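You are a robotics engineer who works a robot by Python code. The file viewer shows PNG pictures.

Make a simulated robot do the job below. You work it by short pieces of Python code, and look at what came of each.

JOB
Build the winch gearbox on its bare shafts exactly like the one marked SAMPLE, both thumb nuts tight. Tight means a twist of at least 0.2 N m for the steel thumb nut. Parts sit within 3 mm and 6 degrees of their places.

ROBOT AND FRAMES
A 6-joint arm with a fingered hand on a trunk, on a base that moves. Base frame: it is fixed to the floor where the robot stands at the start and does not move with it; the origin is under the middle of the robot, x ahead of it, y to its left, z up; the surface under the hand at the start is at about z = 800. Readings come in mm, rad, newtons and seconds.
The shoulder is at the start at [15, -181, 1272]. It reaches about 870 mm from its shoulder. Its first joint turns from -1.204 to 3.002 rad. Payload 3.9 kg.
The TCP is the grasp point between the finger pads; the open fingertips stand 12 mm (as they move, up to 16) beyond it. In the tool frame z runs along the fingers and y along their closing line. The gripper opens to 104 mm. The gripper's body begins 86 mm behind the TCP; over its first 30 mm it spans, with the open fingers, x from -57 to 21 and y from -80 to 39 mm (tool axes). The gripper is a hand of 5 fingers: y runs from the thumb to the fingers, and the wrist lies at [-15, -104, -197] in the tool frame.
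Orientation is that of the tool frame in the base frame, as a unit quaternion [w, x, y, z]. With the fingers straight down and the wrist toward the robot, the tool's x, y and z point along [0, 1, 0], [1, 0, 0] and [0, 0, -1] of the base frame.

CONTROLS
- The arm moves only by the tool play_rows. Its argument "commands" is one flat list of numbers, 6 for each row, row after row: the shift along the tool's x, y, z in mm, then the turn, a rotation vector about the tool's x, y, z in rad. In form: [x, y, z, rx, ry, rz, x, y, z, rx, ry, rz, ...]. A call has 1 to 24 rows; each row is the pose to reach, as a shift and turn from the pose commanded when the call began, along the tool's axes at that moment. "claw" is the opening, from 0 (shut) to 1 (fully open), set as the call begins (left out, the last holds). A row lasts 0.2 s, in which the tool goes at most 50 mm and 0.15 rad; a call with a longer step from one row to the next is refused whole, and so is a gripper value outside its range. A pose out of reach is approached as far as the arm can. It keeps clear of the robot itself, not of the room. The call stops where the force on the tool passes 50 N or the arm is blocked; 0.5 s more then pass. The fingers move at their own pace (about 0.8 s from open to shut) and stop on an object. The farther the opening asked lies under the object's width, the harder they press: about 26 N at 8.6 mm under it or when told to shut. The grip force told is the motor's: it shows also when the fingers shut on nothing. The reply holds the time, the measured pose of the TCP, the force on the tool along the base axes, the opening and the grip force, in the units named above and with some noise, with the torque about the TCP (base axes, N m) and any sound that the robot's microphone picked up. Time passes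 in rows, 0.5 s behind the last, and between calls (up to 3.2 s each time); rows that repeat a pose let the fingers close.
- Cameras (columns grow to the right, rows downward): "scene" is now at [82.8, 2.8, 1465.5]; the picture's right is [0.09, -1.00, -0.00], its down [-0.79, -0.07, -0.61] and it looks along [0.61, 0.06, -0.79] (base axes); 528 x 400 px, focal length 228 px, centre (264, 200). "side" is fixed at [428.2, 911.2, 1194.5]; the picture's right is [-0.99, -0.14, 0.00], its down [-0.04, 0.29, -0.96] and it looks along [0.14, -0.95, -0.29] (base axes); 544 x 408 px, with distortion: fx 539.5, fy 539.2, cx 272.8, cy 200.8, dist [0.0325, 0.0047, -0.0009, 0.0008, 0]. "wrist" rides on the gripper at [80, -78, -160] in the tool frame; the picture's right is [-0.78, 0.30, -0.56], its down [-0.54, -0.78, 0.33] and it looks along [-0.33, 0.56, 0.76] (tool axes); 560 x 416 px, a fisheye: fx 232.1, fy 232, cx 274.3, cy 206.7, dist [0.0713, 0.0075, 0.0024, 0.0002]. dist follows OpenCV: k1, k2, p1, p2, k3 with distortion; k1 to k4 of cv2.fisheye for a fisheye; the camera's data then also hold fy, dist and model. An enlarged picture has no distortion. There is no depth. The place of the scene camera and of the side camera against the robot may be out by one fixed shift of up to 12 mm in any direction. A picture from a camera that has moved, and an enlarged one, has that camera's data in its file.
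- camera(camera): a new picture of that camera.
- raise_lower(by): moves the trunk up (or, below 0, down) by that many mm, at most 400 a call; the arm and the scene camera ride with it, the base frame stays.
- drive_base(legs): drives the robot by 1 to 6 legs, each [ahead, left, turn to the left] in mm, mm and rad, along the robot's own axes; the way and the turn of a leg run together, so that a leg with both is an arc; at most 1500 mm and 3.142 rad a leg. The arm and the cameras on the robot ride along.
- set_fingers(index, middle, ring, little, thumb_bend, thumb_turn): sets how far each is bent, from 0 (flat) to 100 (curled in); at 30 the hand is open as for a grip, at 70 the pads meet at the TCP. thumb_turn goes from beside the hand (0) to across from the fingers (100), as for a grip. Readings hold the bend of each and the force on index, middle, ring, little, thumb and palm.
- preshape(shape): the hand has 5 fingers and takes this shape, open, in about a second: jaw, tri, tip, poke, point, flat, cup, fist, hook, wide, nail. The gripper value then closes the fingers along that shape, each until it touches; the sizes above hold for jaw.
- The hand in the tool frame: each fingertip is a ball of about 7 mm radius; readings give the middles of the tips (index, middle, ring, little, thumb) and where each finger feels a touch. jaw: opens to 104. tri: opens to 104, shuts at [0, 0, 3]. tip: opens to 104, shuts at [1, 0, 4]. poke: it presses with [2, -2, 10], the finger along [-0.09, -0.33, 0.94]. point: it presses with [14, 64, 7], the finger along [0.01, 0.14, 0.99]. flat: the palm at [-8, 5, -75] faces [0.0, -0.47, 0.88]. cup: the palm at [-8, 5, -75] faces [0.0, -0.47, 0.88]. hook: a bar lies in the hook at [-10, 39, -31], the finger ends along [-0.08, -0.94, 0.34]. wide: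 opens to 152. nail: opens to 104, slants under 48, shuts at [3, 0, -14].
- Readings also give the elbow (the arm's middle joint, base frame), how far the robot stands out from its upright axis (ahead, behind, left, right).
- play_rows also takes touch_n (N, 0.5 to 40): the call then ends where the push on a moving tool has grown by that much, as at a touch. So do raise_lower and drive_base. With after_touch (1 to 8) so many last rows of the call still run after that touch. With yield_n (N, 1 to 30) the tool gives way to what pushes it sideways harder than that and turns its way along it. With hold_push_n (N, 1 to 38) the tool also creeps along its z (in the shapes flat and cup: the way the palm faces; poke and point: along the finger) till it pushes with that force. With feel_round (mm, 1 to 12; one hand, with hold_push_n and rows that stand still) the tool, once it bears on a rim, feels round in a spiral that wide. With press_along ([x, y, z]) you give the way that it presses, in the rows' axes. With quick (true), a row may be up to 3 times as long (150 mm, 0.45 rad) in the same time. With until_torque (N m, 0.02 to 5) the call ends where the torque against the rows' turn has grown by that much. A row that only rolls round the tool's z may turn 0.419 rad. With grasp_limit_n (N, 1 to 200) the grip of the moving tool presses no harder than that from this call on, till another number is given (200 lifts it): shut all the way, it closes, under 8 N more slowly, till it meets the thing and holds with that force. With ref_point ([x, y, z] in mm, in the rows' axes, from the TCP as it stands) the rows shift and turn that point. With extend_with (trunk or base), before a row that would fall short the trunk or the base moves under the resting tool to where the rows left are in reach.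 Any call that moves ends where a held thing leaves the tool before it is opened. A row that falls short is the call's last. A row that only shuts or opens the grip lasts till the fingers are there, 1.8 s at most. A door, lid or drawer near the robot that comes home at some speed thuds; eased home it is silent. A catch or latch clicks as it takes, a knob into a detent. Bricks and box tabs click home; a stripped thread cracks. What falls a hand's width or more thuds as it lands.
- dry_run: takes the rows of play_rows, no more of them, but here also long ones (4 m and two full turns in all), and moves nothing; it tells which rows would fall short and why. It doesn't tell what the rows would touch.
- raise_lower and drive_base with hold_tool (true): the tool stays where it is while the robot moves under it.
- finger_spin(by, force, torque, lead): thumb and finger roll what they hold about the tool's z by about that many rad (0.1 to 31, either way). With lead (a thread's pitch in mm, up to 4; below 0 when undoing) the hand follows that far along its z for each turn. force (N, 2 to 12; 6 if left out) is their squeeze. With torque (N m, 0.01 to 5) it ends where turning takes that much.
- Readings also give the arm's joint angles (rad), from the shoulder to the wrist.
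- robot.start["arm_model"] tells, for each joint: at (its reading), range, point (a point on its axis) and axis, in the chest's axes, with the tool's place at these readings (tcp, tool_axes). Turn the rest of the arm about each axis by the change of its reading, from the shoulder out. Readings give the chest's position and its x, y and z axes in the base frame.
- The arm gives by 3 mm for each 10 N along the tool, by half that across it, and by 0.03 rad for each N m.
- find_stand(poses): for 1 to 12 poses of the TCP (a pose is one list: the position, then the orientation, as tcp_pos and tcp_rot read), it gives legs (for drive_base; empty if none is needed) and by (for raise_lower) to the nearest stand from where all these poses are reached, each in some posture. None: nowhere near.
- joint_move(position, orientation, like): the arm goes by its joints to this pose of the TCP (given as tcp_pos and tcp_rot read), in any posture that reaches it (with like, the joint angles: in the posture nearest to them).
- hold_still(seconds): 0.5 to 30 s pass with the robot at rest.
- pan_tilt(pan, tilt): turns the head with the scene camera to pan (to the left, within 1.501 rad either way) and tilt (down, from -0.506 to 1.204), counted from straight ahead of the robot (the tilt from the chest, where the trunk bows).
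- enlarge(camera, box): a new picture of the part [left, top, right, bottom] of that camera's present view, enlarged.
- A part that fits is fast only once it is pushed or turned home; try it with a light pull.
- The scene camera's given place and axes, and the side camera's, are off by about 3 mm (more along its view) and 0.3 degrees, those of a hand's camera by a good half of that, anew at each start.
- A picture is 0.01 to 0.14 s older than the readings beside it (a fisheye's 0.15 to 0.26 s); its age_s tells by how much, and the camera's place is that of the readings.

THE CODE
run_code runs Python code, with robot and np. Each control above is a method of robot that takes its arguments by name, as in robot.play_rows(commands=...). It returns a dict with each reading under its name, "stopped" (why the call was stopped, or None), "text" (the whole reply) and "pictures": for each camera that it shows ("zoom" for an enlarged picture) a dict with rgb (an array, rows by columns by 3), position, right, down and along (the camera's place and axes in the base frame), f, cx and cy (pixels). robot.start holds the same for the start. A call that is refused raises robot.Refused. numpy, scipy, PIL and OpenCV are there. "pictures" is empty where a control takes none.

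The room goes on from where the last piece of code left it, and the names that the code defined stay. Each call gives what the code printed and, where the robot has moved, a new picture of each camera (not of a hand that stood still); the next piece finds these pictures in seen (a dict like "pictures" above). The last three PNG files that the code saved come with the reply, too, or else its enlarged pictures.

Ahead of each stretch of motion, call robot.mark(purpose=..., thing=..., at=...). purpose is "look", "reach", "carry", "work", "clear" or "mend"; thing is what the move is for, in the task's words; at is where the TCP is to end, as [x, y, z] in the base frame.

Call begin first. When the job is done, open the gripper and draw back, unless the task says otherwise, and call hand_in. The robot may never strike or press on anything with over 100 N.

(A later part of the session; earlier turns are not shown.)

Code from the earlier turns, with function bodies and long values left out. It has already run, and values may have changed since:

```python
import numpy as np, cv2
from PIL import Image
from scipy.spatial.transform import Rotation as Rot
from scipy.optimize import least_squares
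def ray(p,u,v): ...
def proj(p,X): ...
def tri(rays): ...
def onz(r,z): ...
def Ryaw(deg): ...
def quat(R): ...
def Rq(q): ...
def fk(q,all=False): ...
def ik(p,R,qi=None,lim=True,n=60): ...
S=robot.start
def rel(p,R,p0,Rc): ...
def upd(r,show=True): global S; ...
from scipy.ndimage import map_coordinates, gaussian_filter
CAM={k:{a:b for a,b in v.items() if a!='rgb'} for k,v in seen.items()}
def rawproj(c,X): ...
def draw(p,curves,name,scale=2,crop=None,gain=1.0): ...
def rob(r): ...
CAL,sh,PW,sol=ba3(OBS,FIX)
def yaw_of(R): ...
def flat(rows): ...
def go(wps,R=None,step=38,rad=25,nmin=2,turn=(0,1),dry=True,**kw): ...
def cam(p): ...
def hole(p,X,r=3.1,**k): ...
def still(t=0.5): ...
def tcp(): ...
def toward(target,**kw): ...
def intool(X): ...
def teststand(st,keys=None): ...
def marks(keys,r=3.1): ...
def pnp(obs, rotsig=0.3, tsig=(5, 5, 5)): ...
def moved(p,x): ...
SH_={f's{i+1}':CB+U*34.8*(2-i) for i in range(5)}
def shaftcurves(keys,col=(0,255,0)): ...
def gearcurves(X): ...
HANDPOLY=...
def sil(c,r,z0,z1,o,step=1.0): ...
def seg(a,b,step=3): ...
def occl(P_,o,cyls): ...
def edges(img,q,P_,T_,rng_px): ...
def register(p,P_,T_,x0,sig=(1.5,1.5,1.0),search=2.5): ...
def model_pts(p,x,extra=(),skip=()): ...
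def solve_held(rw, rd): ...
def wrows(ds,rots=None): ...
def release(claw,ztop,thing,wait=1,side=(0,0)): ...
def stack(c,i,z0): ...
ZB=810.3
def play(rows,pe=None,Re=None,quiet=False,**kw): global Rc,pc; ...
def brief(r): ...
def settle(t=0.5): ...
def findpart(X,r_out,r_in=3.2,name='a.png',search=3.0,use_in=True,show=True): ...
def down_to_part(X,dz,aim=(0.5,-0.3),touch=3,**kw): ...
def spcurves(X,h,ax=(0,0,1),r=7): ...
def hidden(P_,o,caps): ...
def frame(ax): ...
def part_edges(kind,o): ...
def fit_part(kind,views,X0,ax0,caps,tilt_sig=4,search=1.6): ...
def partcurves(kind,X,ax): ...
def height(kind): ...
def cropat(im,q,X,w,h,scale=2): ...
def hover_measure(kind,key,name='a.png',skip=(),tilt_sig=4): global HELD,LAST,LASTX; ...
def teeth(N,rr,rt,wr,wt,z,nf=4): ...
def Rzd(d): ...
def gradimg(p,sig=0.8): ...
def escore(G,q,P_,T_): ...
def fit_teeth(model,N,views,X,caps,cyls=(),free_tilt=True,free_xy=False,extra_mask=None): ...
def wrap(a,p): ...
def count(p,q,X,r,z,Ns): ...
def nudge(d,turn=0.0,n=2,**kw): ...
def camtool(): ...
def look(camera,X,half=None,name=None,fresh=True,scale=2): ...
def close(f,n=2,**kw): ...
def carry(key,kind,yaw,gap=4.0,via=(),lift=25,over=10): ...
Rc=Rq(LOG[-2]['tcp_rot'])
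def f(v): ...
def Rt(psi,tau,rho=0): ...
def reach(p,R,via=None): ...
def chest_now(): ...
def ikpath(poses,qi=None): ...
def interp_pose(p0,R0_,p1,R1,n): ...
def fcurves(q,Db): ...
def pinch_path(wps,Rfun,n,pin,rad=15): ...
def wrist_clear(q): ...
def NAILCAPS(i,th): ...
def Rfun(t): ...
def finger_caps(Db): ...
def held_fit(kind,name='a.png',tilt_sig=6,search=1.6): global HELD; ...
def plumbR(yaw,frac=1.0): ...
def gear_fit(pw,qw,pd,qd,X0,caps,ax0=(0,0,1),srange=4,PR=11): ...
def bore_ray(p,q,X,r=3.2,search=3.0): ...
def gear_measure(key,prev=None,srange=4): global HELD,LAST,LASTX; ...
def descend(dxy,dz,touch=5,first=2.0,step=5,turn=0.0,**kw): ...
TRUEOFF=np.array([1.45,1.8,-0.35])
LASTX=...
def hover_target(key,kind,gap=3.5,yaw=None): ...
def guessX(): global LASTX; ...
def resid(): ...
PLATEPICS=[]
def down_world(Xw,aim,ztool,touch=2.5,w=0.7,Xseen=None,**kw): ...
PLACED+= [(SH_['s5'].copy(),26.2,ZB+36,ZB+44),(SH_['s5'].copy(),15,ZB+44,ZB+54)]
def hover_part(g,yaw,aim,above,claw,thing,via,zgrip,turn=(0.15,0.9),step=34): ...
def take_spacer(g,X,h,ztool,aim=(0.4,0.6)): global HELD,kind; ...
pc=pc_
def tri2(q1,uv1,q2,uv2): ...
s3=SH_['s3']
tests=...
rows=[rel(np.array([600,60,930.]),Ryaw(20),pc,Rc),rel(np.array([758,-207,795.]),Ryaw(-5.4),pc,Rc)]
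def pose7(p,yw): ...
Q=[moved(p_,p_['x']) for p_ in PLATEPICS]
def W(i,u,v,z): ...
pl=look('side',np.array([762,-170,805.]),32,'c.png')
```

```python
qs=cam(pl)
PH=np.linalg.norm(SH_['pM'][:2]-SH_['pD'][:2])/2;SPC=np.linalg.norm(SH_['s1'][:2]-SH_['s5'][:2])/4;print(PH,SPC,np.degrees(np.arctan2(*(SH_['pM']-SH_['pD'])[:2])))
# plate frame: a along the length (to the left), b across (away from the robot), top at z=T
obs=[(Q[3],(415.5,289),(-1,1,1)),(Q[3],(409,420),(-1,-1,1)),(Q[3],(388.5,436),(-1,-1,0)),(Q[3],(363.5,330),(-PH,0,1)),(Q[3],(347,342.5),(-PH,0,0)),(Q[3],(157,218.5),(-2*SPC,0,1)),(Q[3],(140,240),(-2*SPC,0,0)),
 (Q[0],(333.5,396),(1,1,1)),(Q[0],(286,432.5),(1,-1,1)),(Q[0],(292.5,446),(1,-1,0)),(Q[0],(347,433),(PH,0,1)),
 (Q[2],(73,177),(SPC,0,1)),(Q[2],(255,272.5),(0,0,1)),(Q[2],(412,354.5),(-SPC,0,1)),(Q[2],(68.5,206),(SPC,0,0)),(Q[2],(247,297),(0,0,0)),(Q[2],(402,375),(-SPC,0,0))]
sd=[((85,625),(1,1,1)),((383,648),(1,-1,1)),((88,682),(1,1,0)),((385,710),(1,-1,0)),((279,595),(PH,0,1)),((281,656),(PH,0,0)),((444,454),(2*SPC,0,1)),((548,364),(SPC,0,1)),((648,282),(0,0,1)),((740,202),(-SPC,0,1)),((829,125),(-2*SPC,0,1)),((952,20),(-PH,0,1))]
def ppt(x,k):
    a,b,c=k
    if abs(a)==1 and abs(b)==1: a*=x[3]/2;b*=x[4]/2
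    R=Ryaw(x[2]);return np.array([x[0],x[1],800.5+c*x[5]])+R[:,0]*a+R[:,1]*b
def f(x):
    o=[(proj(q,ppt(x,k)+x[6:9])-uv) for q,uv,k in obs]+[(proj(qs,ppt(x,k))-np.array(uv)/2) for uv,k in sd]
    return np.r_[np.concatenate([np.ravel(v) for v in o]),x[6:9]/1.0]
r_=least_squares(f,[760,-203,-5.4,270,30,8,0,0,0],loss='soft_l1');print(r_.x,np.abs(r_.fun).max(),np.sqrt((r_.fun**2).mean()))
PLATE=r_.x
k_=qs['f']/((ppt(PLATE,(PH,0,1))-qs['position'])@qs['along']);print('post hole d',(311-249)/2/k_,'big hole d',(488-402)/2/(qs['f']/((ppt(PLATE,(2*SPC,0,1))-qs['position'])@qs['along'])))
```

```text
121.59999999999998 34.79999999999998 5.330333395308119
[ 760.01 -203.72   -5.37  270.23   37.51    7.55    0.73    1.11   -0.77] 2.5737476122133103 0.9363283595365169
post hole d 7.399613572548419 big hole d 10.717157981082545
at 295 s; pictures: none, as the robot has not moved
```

```python
def chest_at(dz):
    c,A=chest_now();pitch=0.0196*(-dz)/70*0.9
    return c+A[:,0]*(-dz*0.037)+[0,0,dz],A@Rot.from_euler('y',pitch).as_matrix()
def armat(p,R,dz,qi=None):
    c,A=chest_at(dz);q,ok=ik(A.T@(np.array(p,float)-c),A.T@R,qi=np.array(S['joint angles']) if qi is None else qi)
    _,_,pts,_=fk(q,True);return q,ok,pts@A.T+c
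q=None
for p,dz in (([600,-60,885],0),([690,-170,870],0),([690,-170,870],-120),([690,-170,870],-250),([758,-207,830],-250),([758,-207,795],-250),([758,-207,895],-150),([620,-60,895],-150),([493,85,895],-150),([493,85,859],-150),([493,85,939],-70)):
    q,ok,W_=armat(p,Ryaw(-5.4),dz,q);print(p,dz,ok,q,'elbow',W_[2].round(),'wrist',W_[4].round())
```

```text
[600, -60, 885] 0 True [-0.06  0.69  0.    1.63  0.3  -1.03  0.7 ] elbow [ 191. -140. 1086.] wrist [ 495.  -65. 1082.]
[690, -170, 870] 0 True [ 0.35  0.74  0.    0.95  0.58 -0.8   0.19] elbow [ 283. -108. 1122.] wrist [ 585. -175. 1067.]
[690, -170, 870] -120 True [ 0.24  0.98  0.    1.34  0.71 -1.05  0.41] elbow [ 271. -171. 1046.] wrist [ 585. -175. 1067.]
[690, -170, 870] -250 True [ 0.31  1.23  0.    1.52  0.91 -1.23  0.51] elbow [ 281. -209.  991.] wrist [ 585. -175. 1067.]
[758, -207, 830] -250 True [ 0.89  0.88  0.    0.86  0.58 -1.2  -0.01] elbow [ 364. -104.  969.] wrist [ 653. -212. 1027.]
[758, -207, 795] -250 True [ 0.86  0.86  0.    0.8   0.58 -1.12 -0.02] elbow [ 361. -101.  959.] wrist [ 653. -212.  992.]
[758, -207, 895] -150 True [ 0.86  0.84  0.    0.77  0.57 -1.11 -0.04] elbow [ 362.  -97. 1063.] wrist [ 653. -212. 1092.]
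[620, -60, 895] -150 True [-0.02  1.13  0.    1.91  0.64 -1.24  0.92] elbow [ 241. -213. 1049.] wrist [ 515.  -65. 1092.]
[493, 85, 895] -150 True [ 0.13  0.28  0.    2.31 -0.07 -1.85  0.56] elbow [184. -10. 877.] wrist [ 388.   80. 1092.]
[493, 85, 859] -150 True [ 0.05  0.26  0.    2.25 -0.1  -1.72  0.57] elbow [158. -14. 871.] wrist [ 388.   80. 1056.]
[493, 85, 939] -70 True [ 0.04  0.25  0.    2.24 -0.1  -1.72  0.57] elbow [157. -13. 952.] wrist [ 388.   80. 1136.]
at 295 s; pictures: none, as the robot has not moved
```

```python
r=release(0.2,886,'9 mm spacer')
PLACED.append((SH_['s4'].copy(),7,ZB+45,ZB+54))
PC0=np.array([PLATE[0],PLATE[1],808.5]);PYAW=-5.37
robot.mark(purpose='reach',thing='cover plate',at=[float(PC0[0]),float(PC0[1]-2.7),794.0])
r=go([[pc[0]+60,pc[1]-15,888],[690,-165,866]],R=PYAW,claw=0.45,rad=30,step=38,turn=(0.15,0.9))
print(S['fingertips'])
if r is not None and not r['stopped']:
    t0_=tcp();r=robot.raise_lower(by=-220,hold_tool=True);upd(r,False);brief(r);print(r['text'])
    print(tcp()-t0_,yaw_of(Rq(S['tcp_rot'])))
look('scene',SH_['s3']-[0,0,25],40,'b.png')
```

```text
t 296.9 | pos [491.9, 51.0, 884.0] cmd [492.53  50.74 886.  ] | F [0.3, 0.2, 0.9] | w 20.9 gf 0.0 ff [0.0, 0.0, 0.1, 0.0, 0.0, 0.0] | tips [2.7, 17.9, -14.4] [2.9, -17.5, -15.0]
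t 300.1 | pos [691.1, -165.0, 865.1] cmd [ 690. -165.  866.] | F [-0.2, -0.7, 0.4] | w 46.0 gf 0.0 ff [0.0, 0.0, 0.0, 0.1, 0.1, 0.1] | tips [0.5, 31.7, -12.5] [1.6, -30.5, -14.3]
[[0.5, 31.7, -12.5], [-8.7, -4.3, -47.6], [-24.6, -7.2, -54.1], [-36.5, -7.9, -61.9], [1.6, -30.5, -14.3]]
t 303.2 | pos [689.5, -165.1, 865.3] cmd [ 690. -165.  866.] | F [-0.7, -0.3, -1.0] | w 46.0 gf 0.0 ff [0.0, 0.0, 0.0, 0.0, 0.0, 0.0] | tips [0.5, 31.7, -12.5] [1.6, -30.5, -14.3]
   > out of reach, approached as far as the arm can: row 1
clock: 303.2
tcp_pos: [689.5, -165.1, 865.3]
tcp_rot: [0.002, 0.74, 0.673, 0.0]
force: [-0.7, -0.3, -1.0]
wrist_torque: [0.0, 0.03, -0.01]
width: 46.0
gripper_force: 0.0
shape: nail
bend: [60.0, 93.0, 95.0, 96.0, 39.0, 100.0]
finger forces: [0.0, 0.0, 0.0, 0.0, 0.0, 0.0]
fingertips: [[0.5, 31.7, -12.5], [-8.7, -4.3, -47.6], [-24.6, -7.2, -54.1], [-36.5, -7.9, -61.9], [1.6, -30.5, -14.3]]
joint angles: [0.089, 1.213, 0.0, 1.538, 0.85, -1.011, 0.62]
elbow: [268.3, -209.7, 1057.8]
out of reach, approached as far as the arm can: row 1
trunk travel left (down, up): [-280.0, 177.0]
robot x, y, heading: [-1.1, 200.9, 0.45]
stands out: [525.0, 309.0, 285.0, 698.0]
chest position: [-3.2, 195.5, 1175.1]
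chest axes: [[0.8965, 0.435, -0.0842], [-0.4362, 0.8998, 0.0045], [0.0777, 0.0327, 0.9964]]
head pan, tilt: [0.089, 0.89]
[-1.6 -0.1  0.2] -5.429275280167578
at 303 s; pictures: scene, wrist, side, b.png
```

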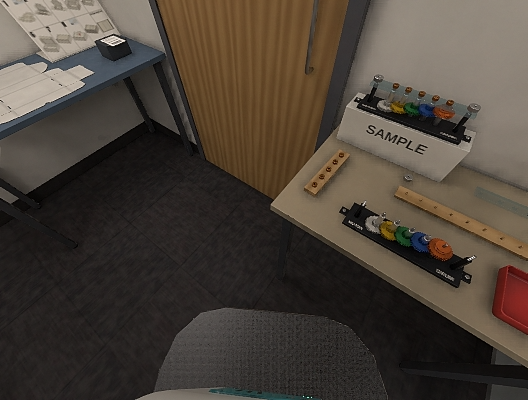

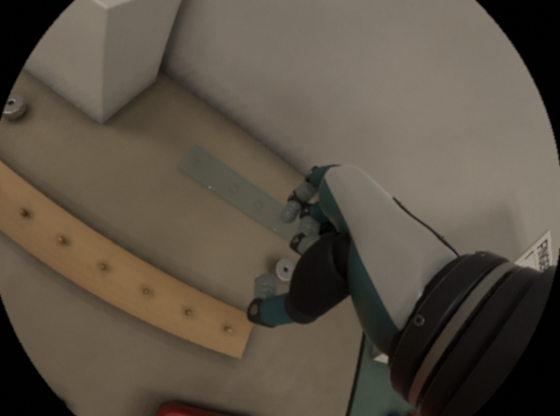

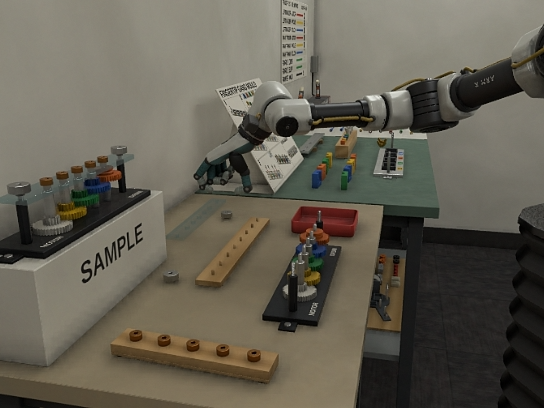

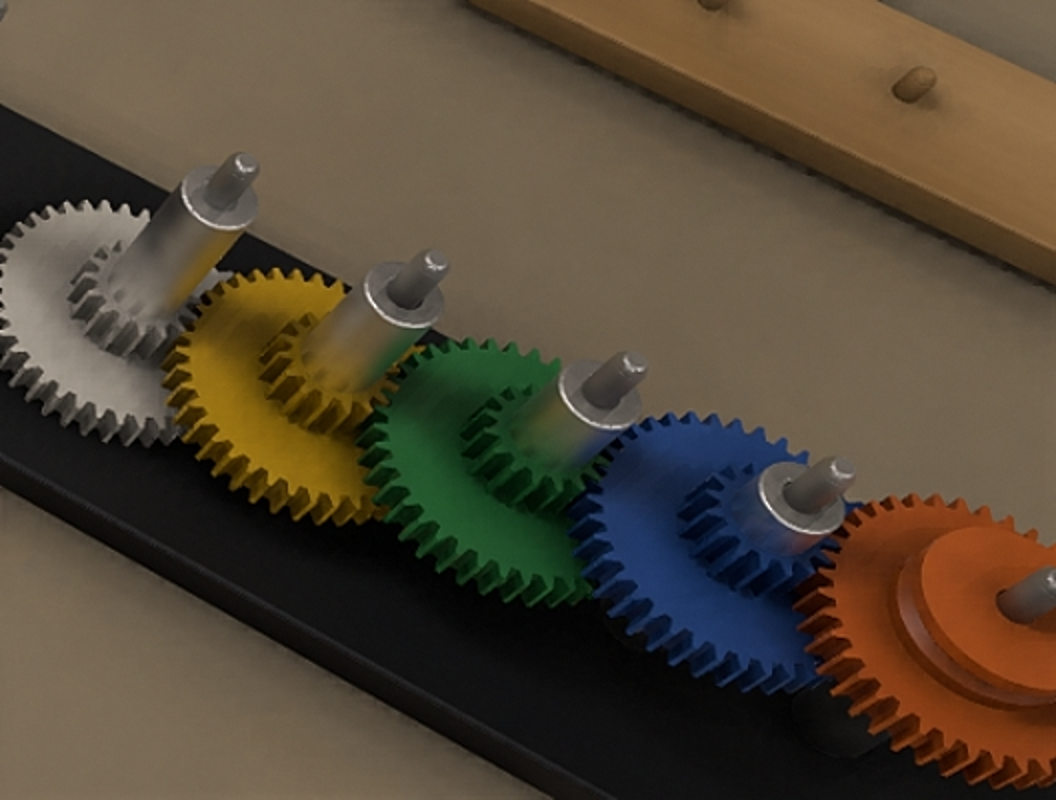

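```python
Rp=Ryaw(PYAW)
tp=PC0+Rp[:,0]*5.0-Rp@np.array([2.2,0.3,0])-TRUEOFF*[1,1,0]
print(tp,reach([tp[0],tp[1],793],Rp,via=(np.r_[tp[:2],820],Rp)))
for z in (820,793):
    q_,ok=ikpath([(np.r_[tp[:2],z],Rp)])[0];print(q_,ok)
if reach([tp[0],tp[1],791],Rp,via=(np.r_[tp[:2],820],Rp))=='ok':
    r=go([[tp[0]-8,tp[1]+4,845],[tp[0],tp[1],832],[tp[0],tp[1],818]],R=PYAW,rad=15,step=26)
    settle();guessX()
    pw=look('wrist',PC0+[-25,-5,5],half=60,name='a.png');pd=look('side',PC0+[-20,0,10],32,'b.png')
```

```text
[ 758.52 -202.7   808.5 ] ok
[ 0.72  0.85  0.    0.83  0.64 -1.01  0.01] True
[ 0.75  0.82  0.    0.73  0.63 -0.94 -0.04] True
t 305.6 | pos [758.3, -203.7, 817.0] cmd [ 758.52 -202.7   818.  ] | F [0.4, -0.6, 0.0] | w 46.0 gf 0.0 ff [0.1, 0.0, 0.0, 0.1, 0.1, 0.0] | tips [0.5, 31.7, -12.5] [1.6, -30.5, -14.3]
at 306 s; pictures: scene, wrist, side, a.png, b.png
```

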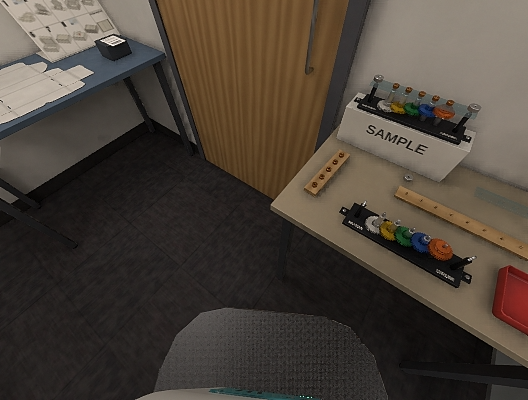

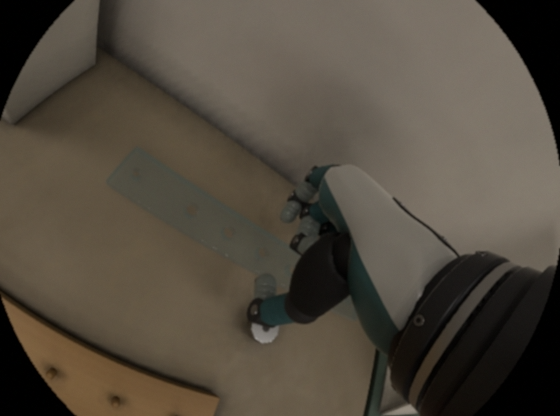

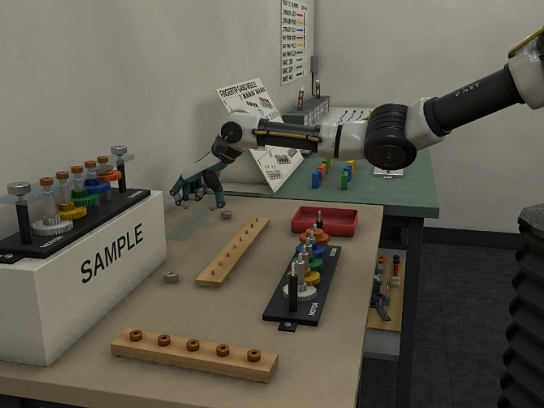

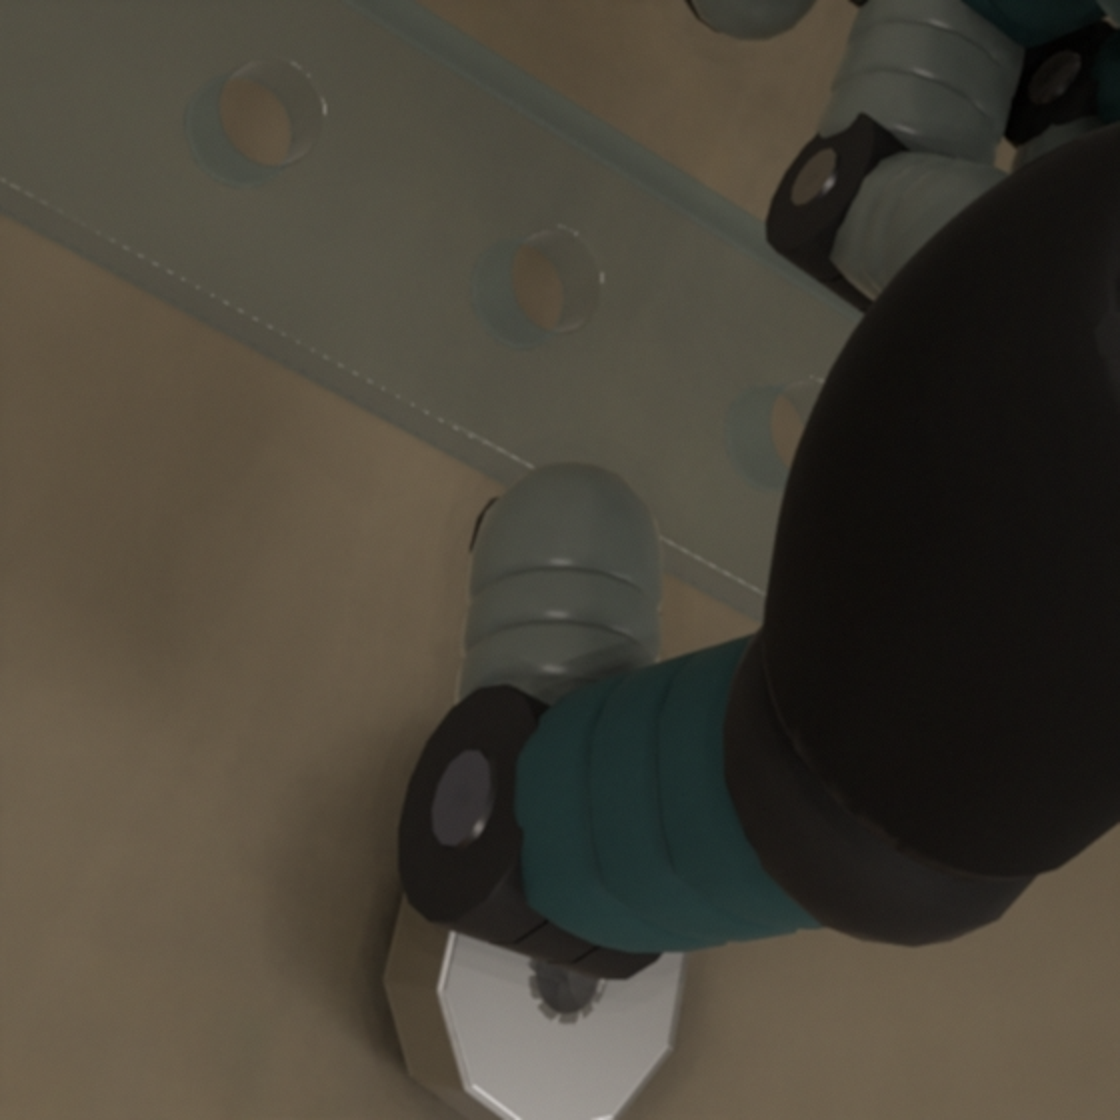

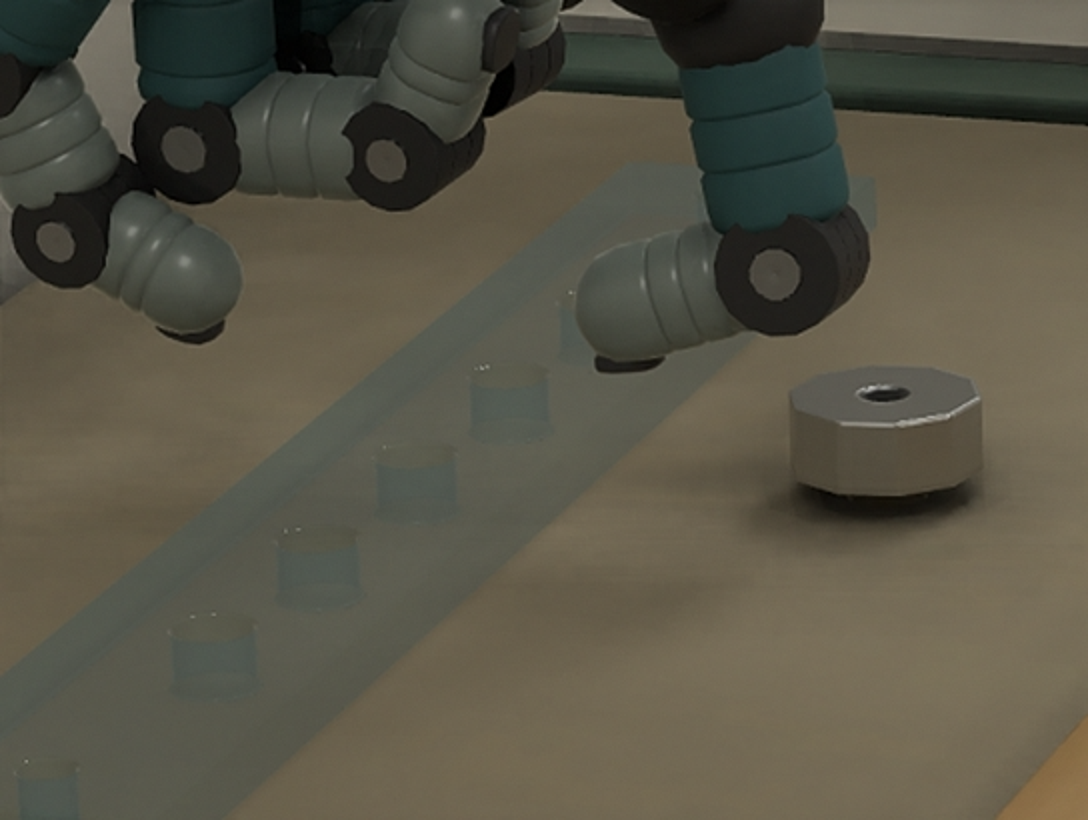

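```python
qd=cam(pd)
def fr(x):
    q=moved(pw,np.r_[x,0,0,0])
    return np.r_[proj(q,ppt(PLATE,(SPC,0,1)))-np.array([272,112])/2,proj(q,ppt(PLATE,(0,0,1)))-np.array([557,280])/2,proj(q,ppt(PLATE,(SPC,0,0)))-np.array([238,133])/2,proj(q,ppt(PLATE,(0,0,0)))-np.array([519,294])/2,proj(q,np.array(PW['nutR']))-np.array([567,985])/2,(x-LASTX[:3])/1.5]
r_=least_squares(fr,LASTX[:3]);print(LASTX,r_.x,r_.fun.round(1))
xw=np.r_[r_.x,0,0,0];qw=moved(pw,xw);R=Rq(S['tcp_rot']);T0=tcp()-xw[:3]
for nm,a,b in (('joint face',(463,797),(775,273)),('thumb',(567,557),(635,303)),('nut',(567,985),(884,393)),('hole3',(557,280),(416,457))):
    Xx,res=tri([ray(qw,a[0]/2,a[1]/2),ray(qd,b[0]/2,b[1]/2)]);print(nm,Xx,'tool',R.T@(Xx-T0),np.linalg.norm(res[0]))
print('true-cmd',T0-pc)
print('nut across',(983-790)/2/(qd['f']/((np.array(PW['nutR'])-qd['position'])@qd['along'])),'joint r',(775-716)/2/(qd['f']/((np.array([710,-190,830])-qd['position'])@qd['along'])))
```

```text
[-1.77 -2.9  -0.85  0.    0.    0.  ] [-2.48 -0.12  1.32] [-0.5  0.2  0.7  1.   0.7 -0.8  0.8  0.6 -1.3 -0.7 -0.5  1.9  1.4]
joint face [ 707.72 -190.58  839.27] tool [  8.03 -53.89 -23.94] 0.4517089626078892
thumb [ 728.33 -198.46  832.04] tool [  2.14 -32.65 -16.65] 0.29436340740766215
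nut [ 699.89 -218.19  814.54] tool [-20.2  -59.14   0.77] 0.12330860695174643
hole3 [ 760.01 -203.52  808.02] tool [ 0.09 -0.7   7.47] 0.1382666211993457
true-cmd [ 2.15 -0.98 -2.52]
nut across 25.481330899575735 joint r 7.600156359630537
at 306 s; pictures: none, as the robot has not moved
```

```python
rows=[[2.0,0,1.5,0,0,0],[3.0,0,4,0,0,0]]+[[3.0,0,z,0,0,0] for z in (8,12,15.5,18,20,21.5,22.7)]
r=play(rows,touch_n=2.0,claw=0.42)
print(S['fingertips'],S['finger forces'],S.get('touch'))
pw=look('wrist',PC0+[-20,0,0],half=66,name='a.png');pd=look('side',PC0+[-20,0,5],32,'b.png')
```

```text
t 308.3 | pos [760.0, -200.9, 795.3] cmd [ 758.81 -199.72  795.3 ] | F [-0.5, 0.6, 0.3] | w 43.4 gf 0.1 ff [0.1, 0.0, 0.0, 0.0, 0.0, 0.0] | tips [1.0, 28.8, -13.5] [0.9, -28.9, -15.3]
[[1.0, 28.8, -13.5], [-8.7, -4.3, -47.6], [-24.6, -7.2, -54.1], [-36.1, -7.9, -61.2], [0.9, -28.9, -15.3]] [0.1, 0.0, 0.0, 0.0, 0.0, 0.0] None
at 308 s; pictures: scene, wrist, side, a.png, b.png
```

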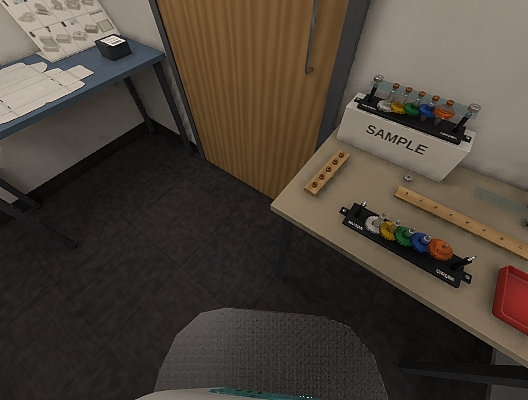

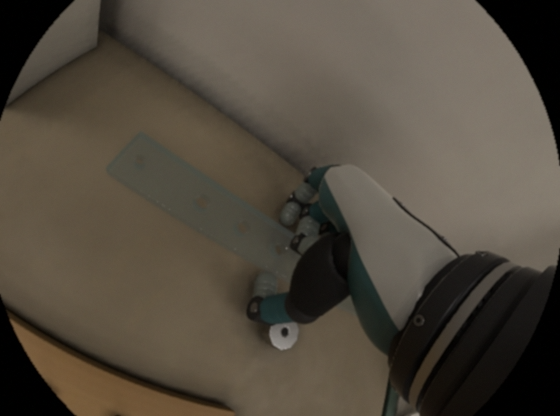

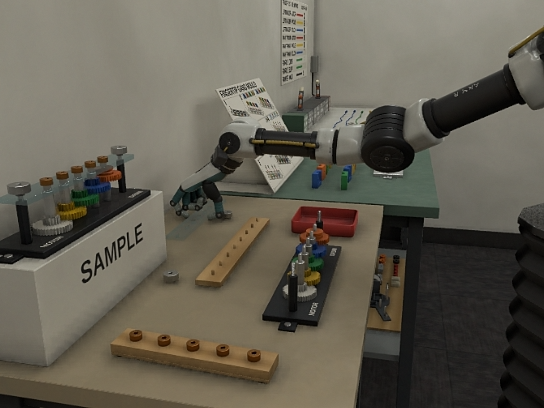

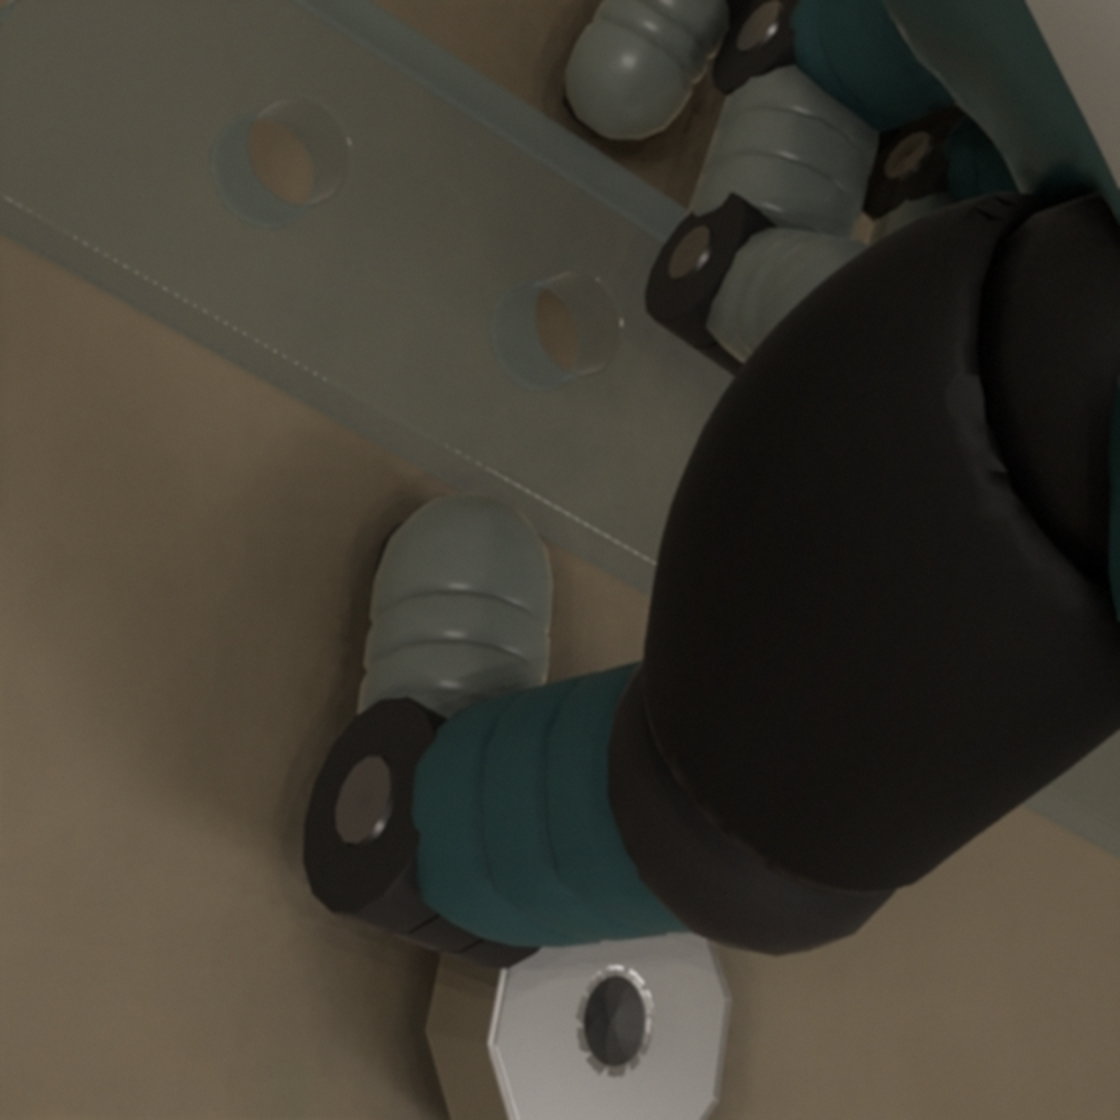

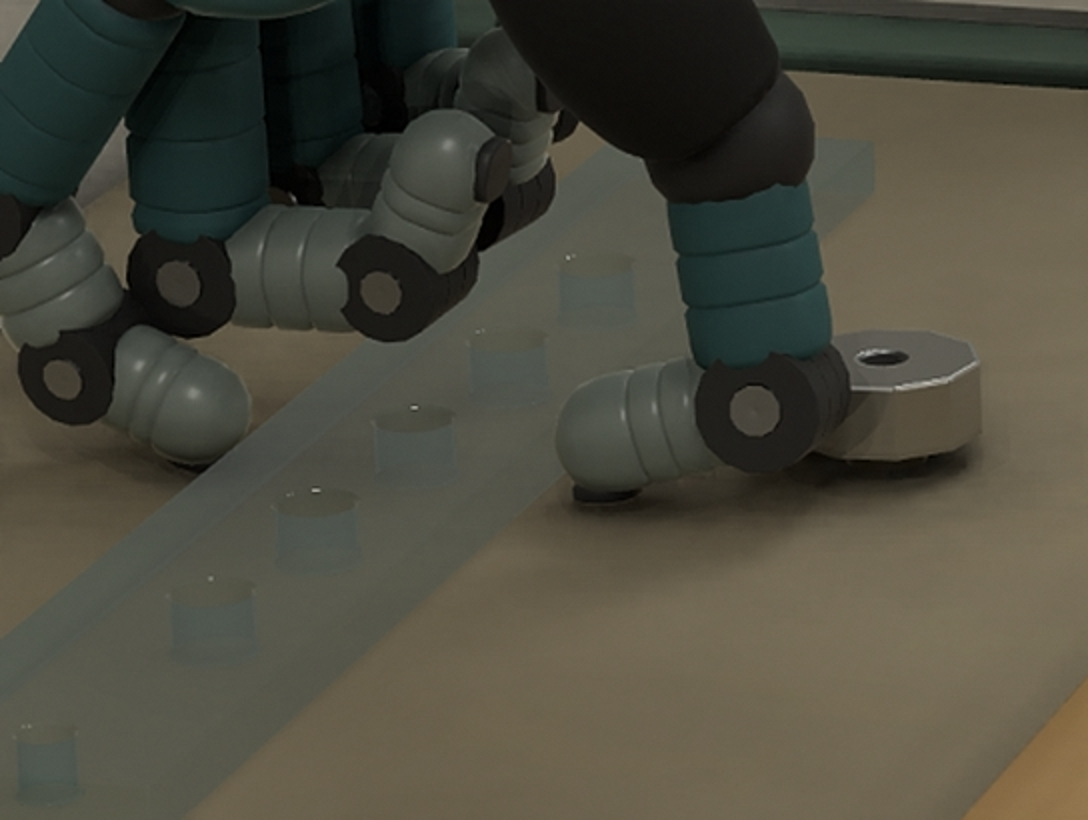

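```python
z_before=pc[2];rz=tcp()[2]
r=play([[0,0,0.4,0,0,0]]*2,hold_push_n=3)
print(S['finger forces'],S.get('touch'))
r=play([[0,0,0,0,0,0]]*3,claw=0,grasp_limit_n=8,hold_push_n=3)
print(S['fingertips'],S['finger forces'],S.get('touch'))
pw=look('wrist',PC0+[-5,0,0],half=60,name='a.png');pd=look('side',PC0+[0,0,5],26,'b.png')
```

```text
t 308.8 | pos [759.4, -200.3, 792.6] cmd [ 758.81 -199.72  792.6 ] | F [0.3, 0.6, 4.4] | w 43.4 gf 0.1 ff [1.5, 0.0, 0.0, 0.0, 2.5, 0.0] | tips [2.0, 27.5, -14.0] [0.9, -28.9, -15.3]
   > touch: [[5.4, 24.5, -6.9], -, -, -, [-2.3, -24.1, -7.0]]
[1.5, 0.0, 0.0, 0.0, 2.5, 0.0] [[5.4, 24.5, -6.9], None, None, None, [-2.3, -24.1, -7.0]]
t 310.0 | pos [760.3, -200.4, 792.8] cmd [ 758.81 -199.72  792.8 ] | F [0.8, -0.6, 2.7] | w 34.5 gf 7.4 ff [7.4, 0.1, 0.0, 0.0, 6.6, 0.1] | tips [2.4, 23.6, -15.6] [1.2, -24.9, -15.1]
   > mean force: [0.4, 0.07, 2.7]
   > touch: [[1.7, 18.6, -12.1], -, -, -, [-0.3, -19.5, -12.0]]
[[2.4, 23.6, -15.6], [-9.1, -4.0, -50.8], [-25.7, -6.5, -59.6], [-35.6, -8.3, -65.1], [1.2, -24.9, -15.1]] [7.4, 0.1, 0.0, 0.0, 6.6, 0.1] [[1.7, 18.6, -12.1], None, None, None, [-0.3, -19.5, -12.0]]
at 310 s; pictures: scene, wrist, side, a.png, b.png
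```

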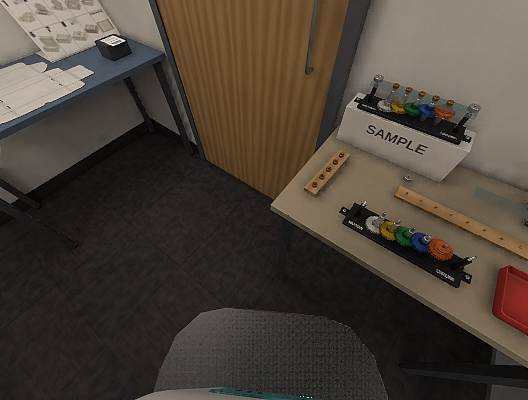

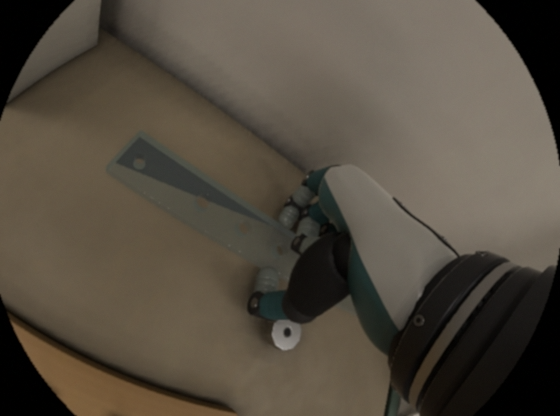

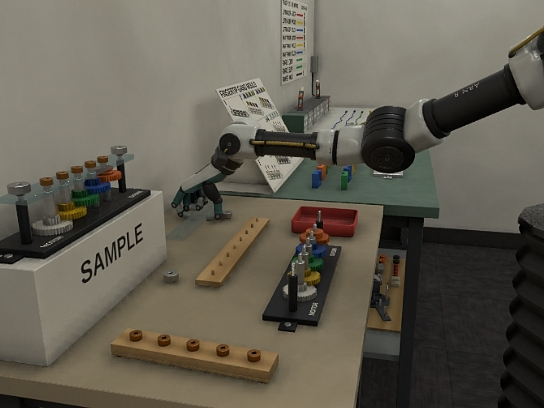

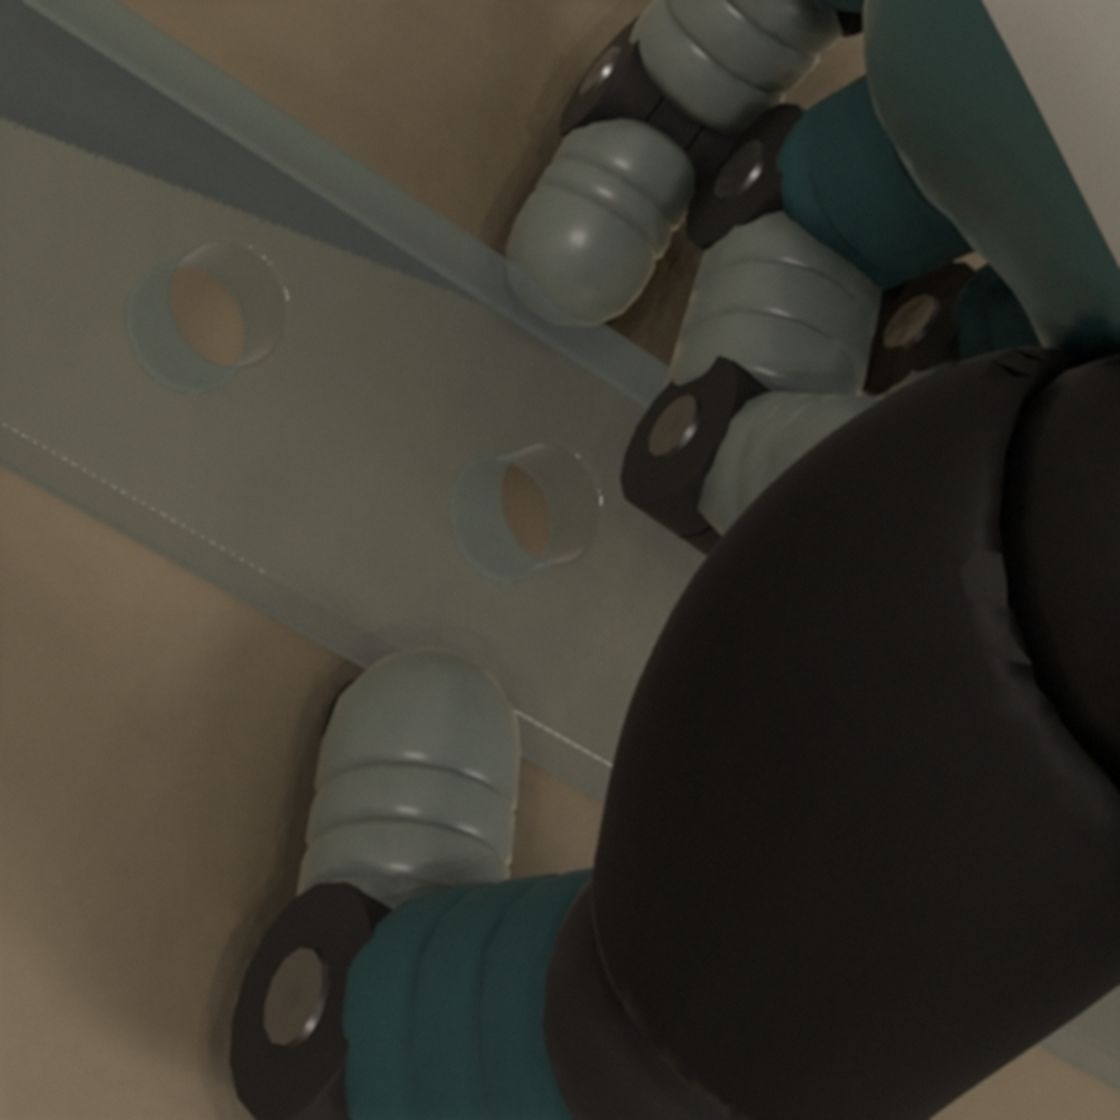

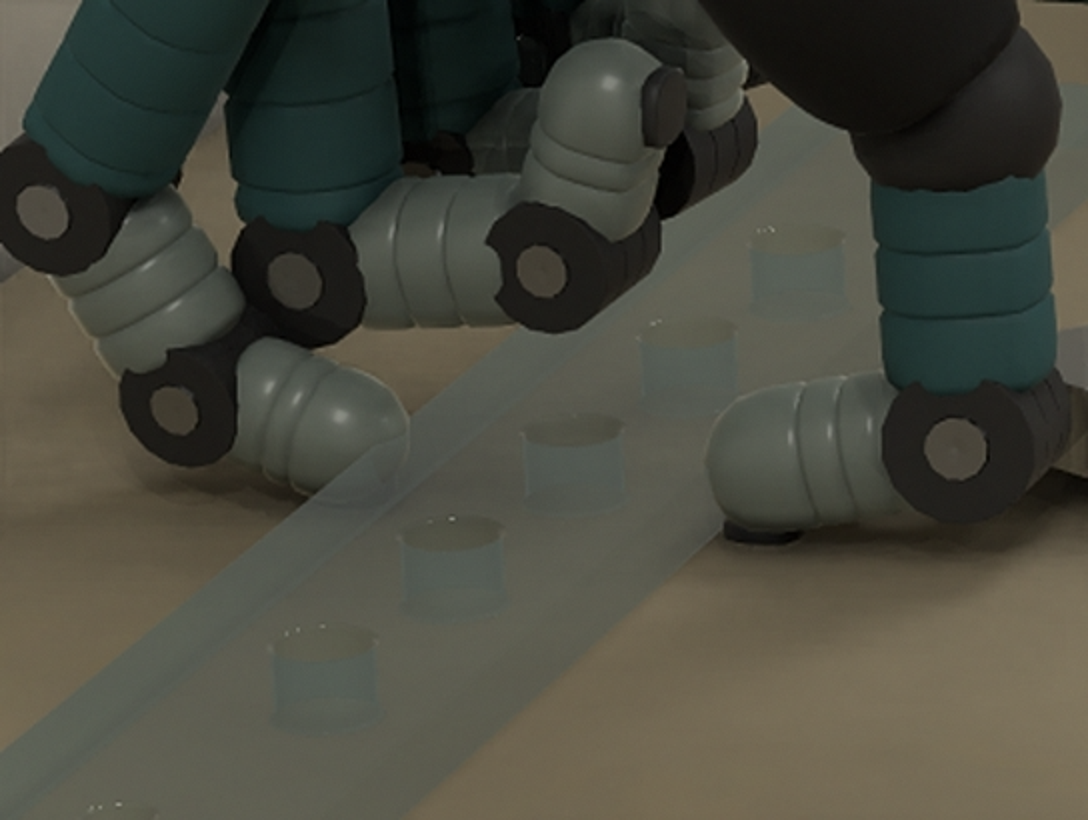

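```python
pc[2]=792.6
robot.mark(purpose='carry',thing='cover plate',at=[492.0,89.0,858.0])
r=play(wrows([[0,0,2.5],[0,0,7],[0,0,12]]));settle()
print(S['fingertips'],S['finger forces'],S.get('touch'),S['mean force'],S['wrist_torque'])
pd=look('side',PC0+[0,0,10],40,'b.png')
```

```text
t 311.1 | pos [760.5, -199.5, 804.3] cmd [ 758.81 -199.72  804.6 ] | F [0.2, 0.1, -1.1] | w 33.3 gf 7.6 ff [7.0, 0.0, 0.1, 0.0, 7.0, 0.0] | tips [1.9, 23.9, -14.6] [1.6, -24.4, -14.9]
   > touch: [[1.4, 18.7, -12.6], -, -, -, [-0.5, -19.6, -12.0]]
[[1.9, 23.9, -14.6], [-9.3, -2.8, -59.3], [-24.8, -4.9, -64.9], [-37.4, -6.6, -70.3], [1.6, -24.4, -14.9]] [7.1, 0.1, 0.0, 0.0, 7.1, 0.0] [[1.7, 18.7, -12.3], None, None, None, [-0.4, -19.1, -12.4]] [-0.31, -0.01, -0.68] [0.0, -0.01, 0.0]
at 312 s; pictures: scene, wrist, side, b.png
```

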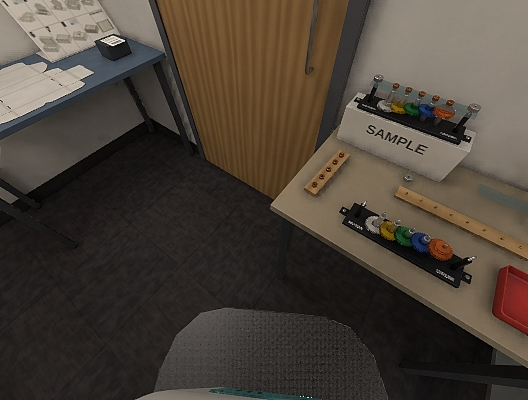

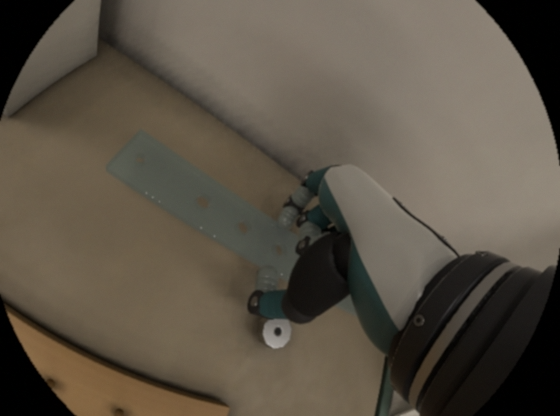

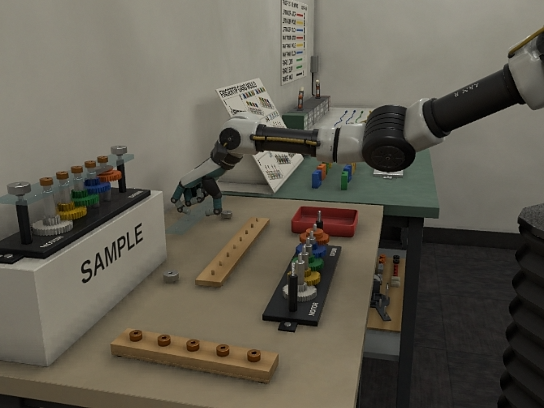

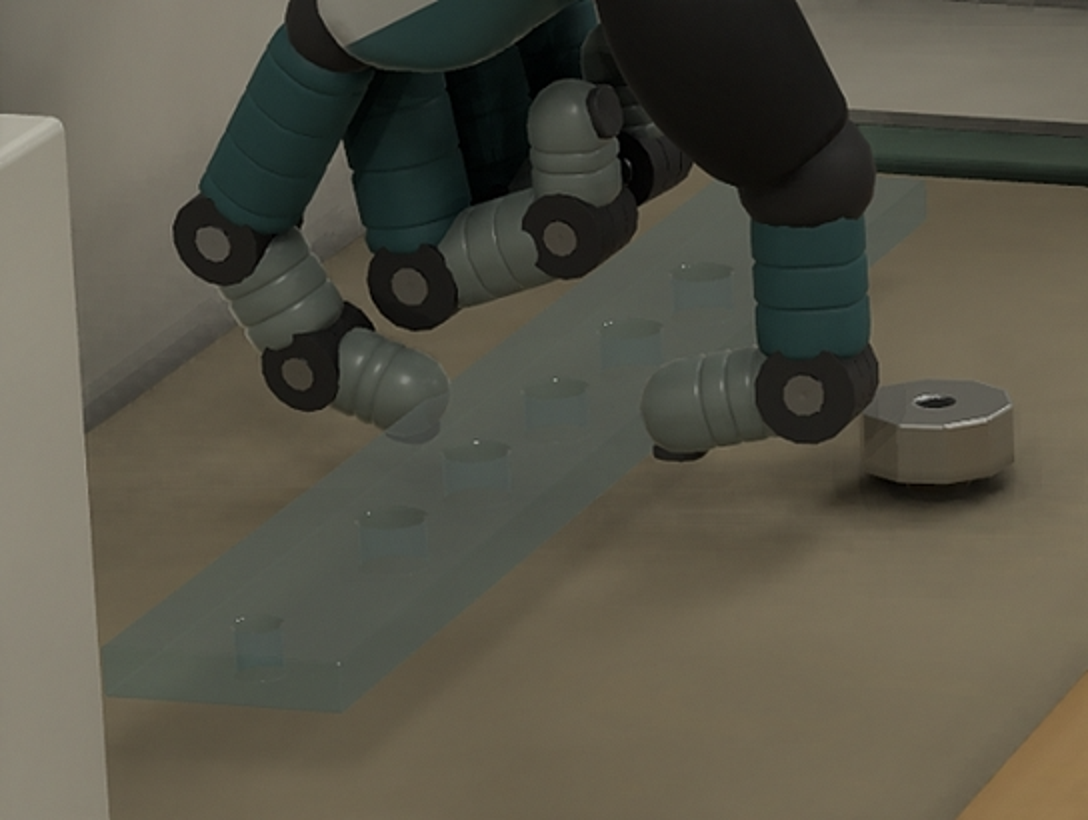

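```python
PL_,PWD,PT=270.2,37.8,8.0
def plate_edges():
    P_=[];T_=[]
    def sg(a,b,st):
        a=np.array(a,float);b=np.array(b,float);n=max(2,int(np.linalg.norm(b-a)/st));t=np.linspace(0.06,0.94,n)[:,None]
        P_.append(a+(b-a)*t);T_.append(np.tile((b-a)/np.linalg.norm(b-a),(n,1)))
    for z in (0,-PT):
        for s in (-1,1):
            sg([-PL_/2,s*PWD/2,z],[PL_/2,s*PWD/2,z],4);sg([s*PL_/2,-PWD/2,z],[s*PL_/2,PWD/2,z],1.5)
    for s in (-1,1):
        for u in (-1,1): sg([s*PL_/2,u*PWD/2,0],[s*PL_/2,u*PWD/2,-PT],1.5)
    for a,r in [(PH,3.6),(-PH,3.6)]+[(k*SPC,5.3) for k in range(-2,3)]:
        t=np.linspace(0,2*np.pi,28,endpoint=False)
        for z in (0,-PT):
            P_.append(np.stack([a+r*np.cos(t),r*np.sin(t),0*t+z],1));T_.append(np.stack([-np.sin(t),np.cos(t),0*t],1))
    return np.concatenate(P_),np.concatenate(T_)
PEP,PET=plate_edges()
def plate_axes(yaw): R=Ryaw(yaw);return np.stack([R[:,0],-R[:,1],[0,0,1.]],1)
def hand_caps(Db):
    R=Rq(S['tcp_rot']);t=tcp()-Db;L_=finger_caps(Db)
    for a,b,r in (([-9,30,-38],[-9,-4,-44],10),([-25,30,-45],[-25,-4,-50],10),([-38,25,-55],[-38,-4,-58],10),([-9,35,-38],[-9,45,-80],11),([0,-35,-70],[0,-20,-110],24),([-20,10,-100],[-15,-60,-170],45)):
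        L_.append((t+R@np.array(a,float),t+R@np.array(b,float),r))
    return L_
def plate_fit(views,C,A,caps,rps=(5,3,2,1.5),sig=(3,3,3,0.03,0.03,0.03),name='a.png',cyls=(),extra=None):
    data=[]
    for p,q in views:
        img=gaussian_filter(np.sqrt(p['rgb'].astype(float)+4)*16,(1.1,1.1,0));Pw=C+PEP@A.T;uv=proj(q,Pw)
        m=(uv>9).all(1)&(uv<np.array(img.shape[1::-1])-9).all(1)&~hidden(Pw,q['position'],[(a,b,r+1) for a,b,r in caps])
        if len(cyls): m&=~occl(Pw,q['position'],cyls)
        if p['cam']=='wrist':
            cr=dict(CAM['wrist']);m&=np.array([cv2.pointPolygonTest(HANDPOLY,tuple(float(v) for v in rawproj(cr,X+LASTX[:3])),False)<0 for X in Pw])
        data.append((img,q,PEP[m],PET[m]))
    def pose(x): return C+x[:3],Rot.from_rotvec(x[3:6]).as_matrix()@A
    x=np.zeros(6)
    for rp in rps:
        Cx,Ax=pose(x);tg=[]
        for img,q,P,T in data:
            if len(P)==0: tg.append(None);continue
            uv,nm,s,gm=edges(img,q,Cx+P@Ax.T,T@Ax.T,rp);j=gm[:,1:-1].argmax(1)+1;i=np.arange(len(j));b=gm[i,j]
            w=np.clip((b-0.12)/0.25,0,1)*(j>1)*(j<len(s)-2)*(b<2.5);tg.append((uv+nm*s[j][:,None],nm,w))
        def f(x,raw=False):
            Cx,Ax=pose(x);o=[]
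            for (img,q,P,T),t in zip(data,tg):
                if t is None: o.append(np.zeros(0,bool) if raw else np.zeros(0));continue
                e=np.sum((proj(q,Cx+P@Ax.T)-t[0])*t[1],1);o.append((np.abs(e)<0.9)&(t[2]>0.4) if raw else 0.4*t[2]*rob(e/0.6))
            return o if raw else np.concatenate(o+[x/np.array(sig)])
        x=least_squares(f,x).x
    Cx,Ax=pose(x);inl=f(x,True);ims=[]
    for k,((img,q,P,T),m) in enumerate(zip(data,inl)):
        Pw=Cx+P@Ax.T;im=draw(q,[(Pw[~m],(255,255,0)),(Pw[m],(255,0,255))]+(extra or []),None,gain=1.5);ims.append(cv2.resize(im,(int(im.shape[1]*800/im.shape[0]),800),interpolation=cv2.INTER_AREA))
    Image.fromarray(np.hstack(ims[:2])).save(name)
    if len(ims)>2: Image.fromarray(np.hstack(ims[2:4])).save('b.png')
    print('inl',['%d/%d'%(m.sum(),len(m)) for m in inl],'centre',Cx,'yaw %.2f'%np.degrees(np.arctan2(-Ax[0,0],Ax[1,0])),'left end up %.2f deg'%np.degrees(Ax[2,0]),'near side up %.2f deg'%np.degrees(Ax[2,1]))
    return Cx,Ax
LASTX=np.r_[tcp()-(pc+[1.1,0.3,-0.2]),0,0,0]
C=PC0+[0.5,0,11.3];A=plate_axes(PYAW)
p1=look('wrist',C+A[:,0]*25+LASTX[:3],half=66);p2=look('wrist',C+A[:,0]*100+LASTX[:3],half=55)
C,A=plate_fit([(pd,cam(pd)),(p2,moved(p2,LASTX)),(p1,moved(p1,LASTX))],C,A,hand_caps(LASTX[:3]))
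R=Rq(S['tcp_rot']);HELDP=(R.T@(C+LASTX[:3]-tcp()),R.T@A);print(HELDP)
```

```text
inl ['342/563', '9/231', '11/177'] centre [ 760.35 -203.99  818.88] yaw -5.44 left end up 0.64 deg near side up 1.25 deg
(array([ -4.51,   0.91, -14.48]), array([[ 1.  ,  0.  , -0.01],
       [ 0.  , -1.  ,  0.02],
       [-0.01, -0.02, -1.  ]]))
at 312 s; pictures: a.png, b.png
```

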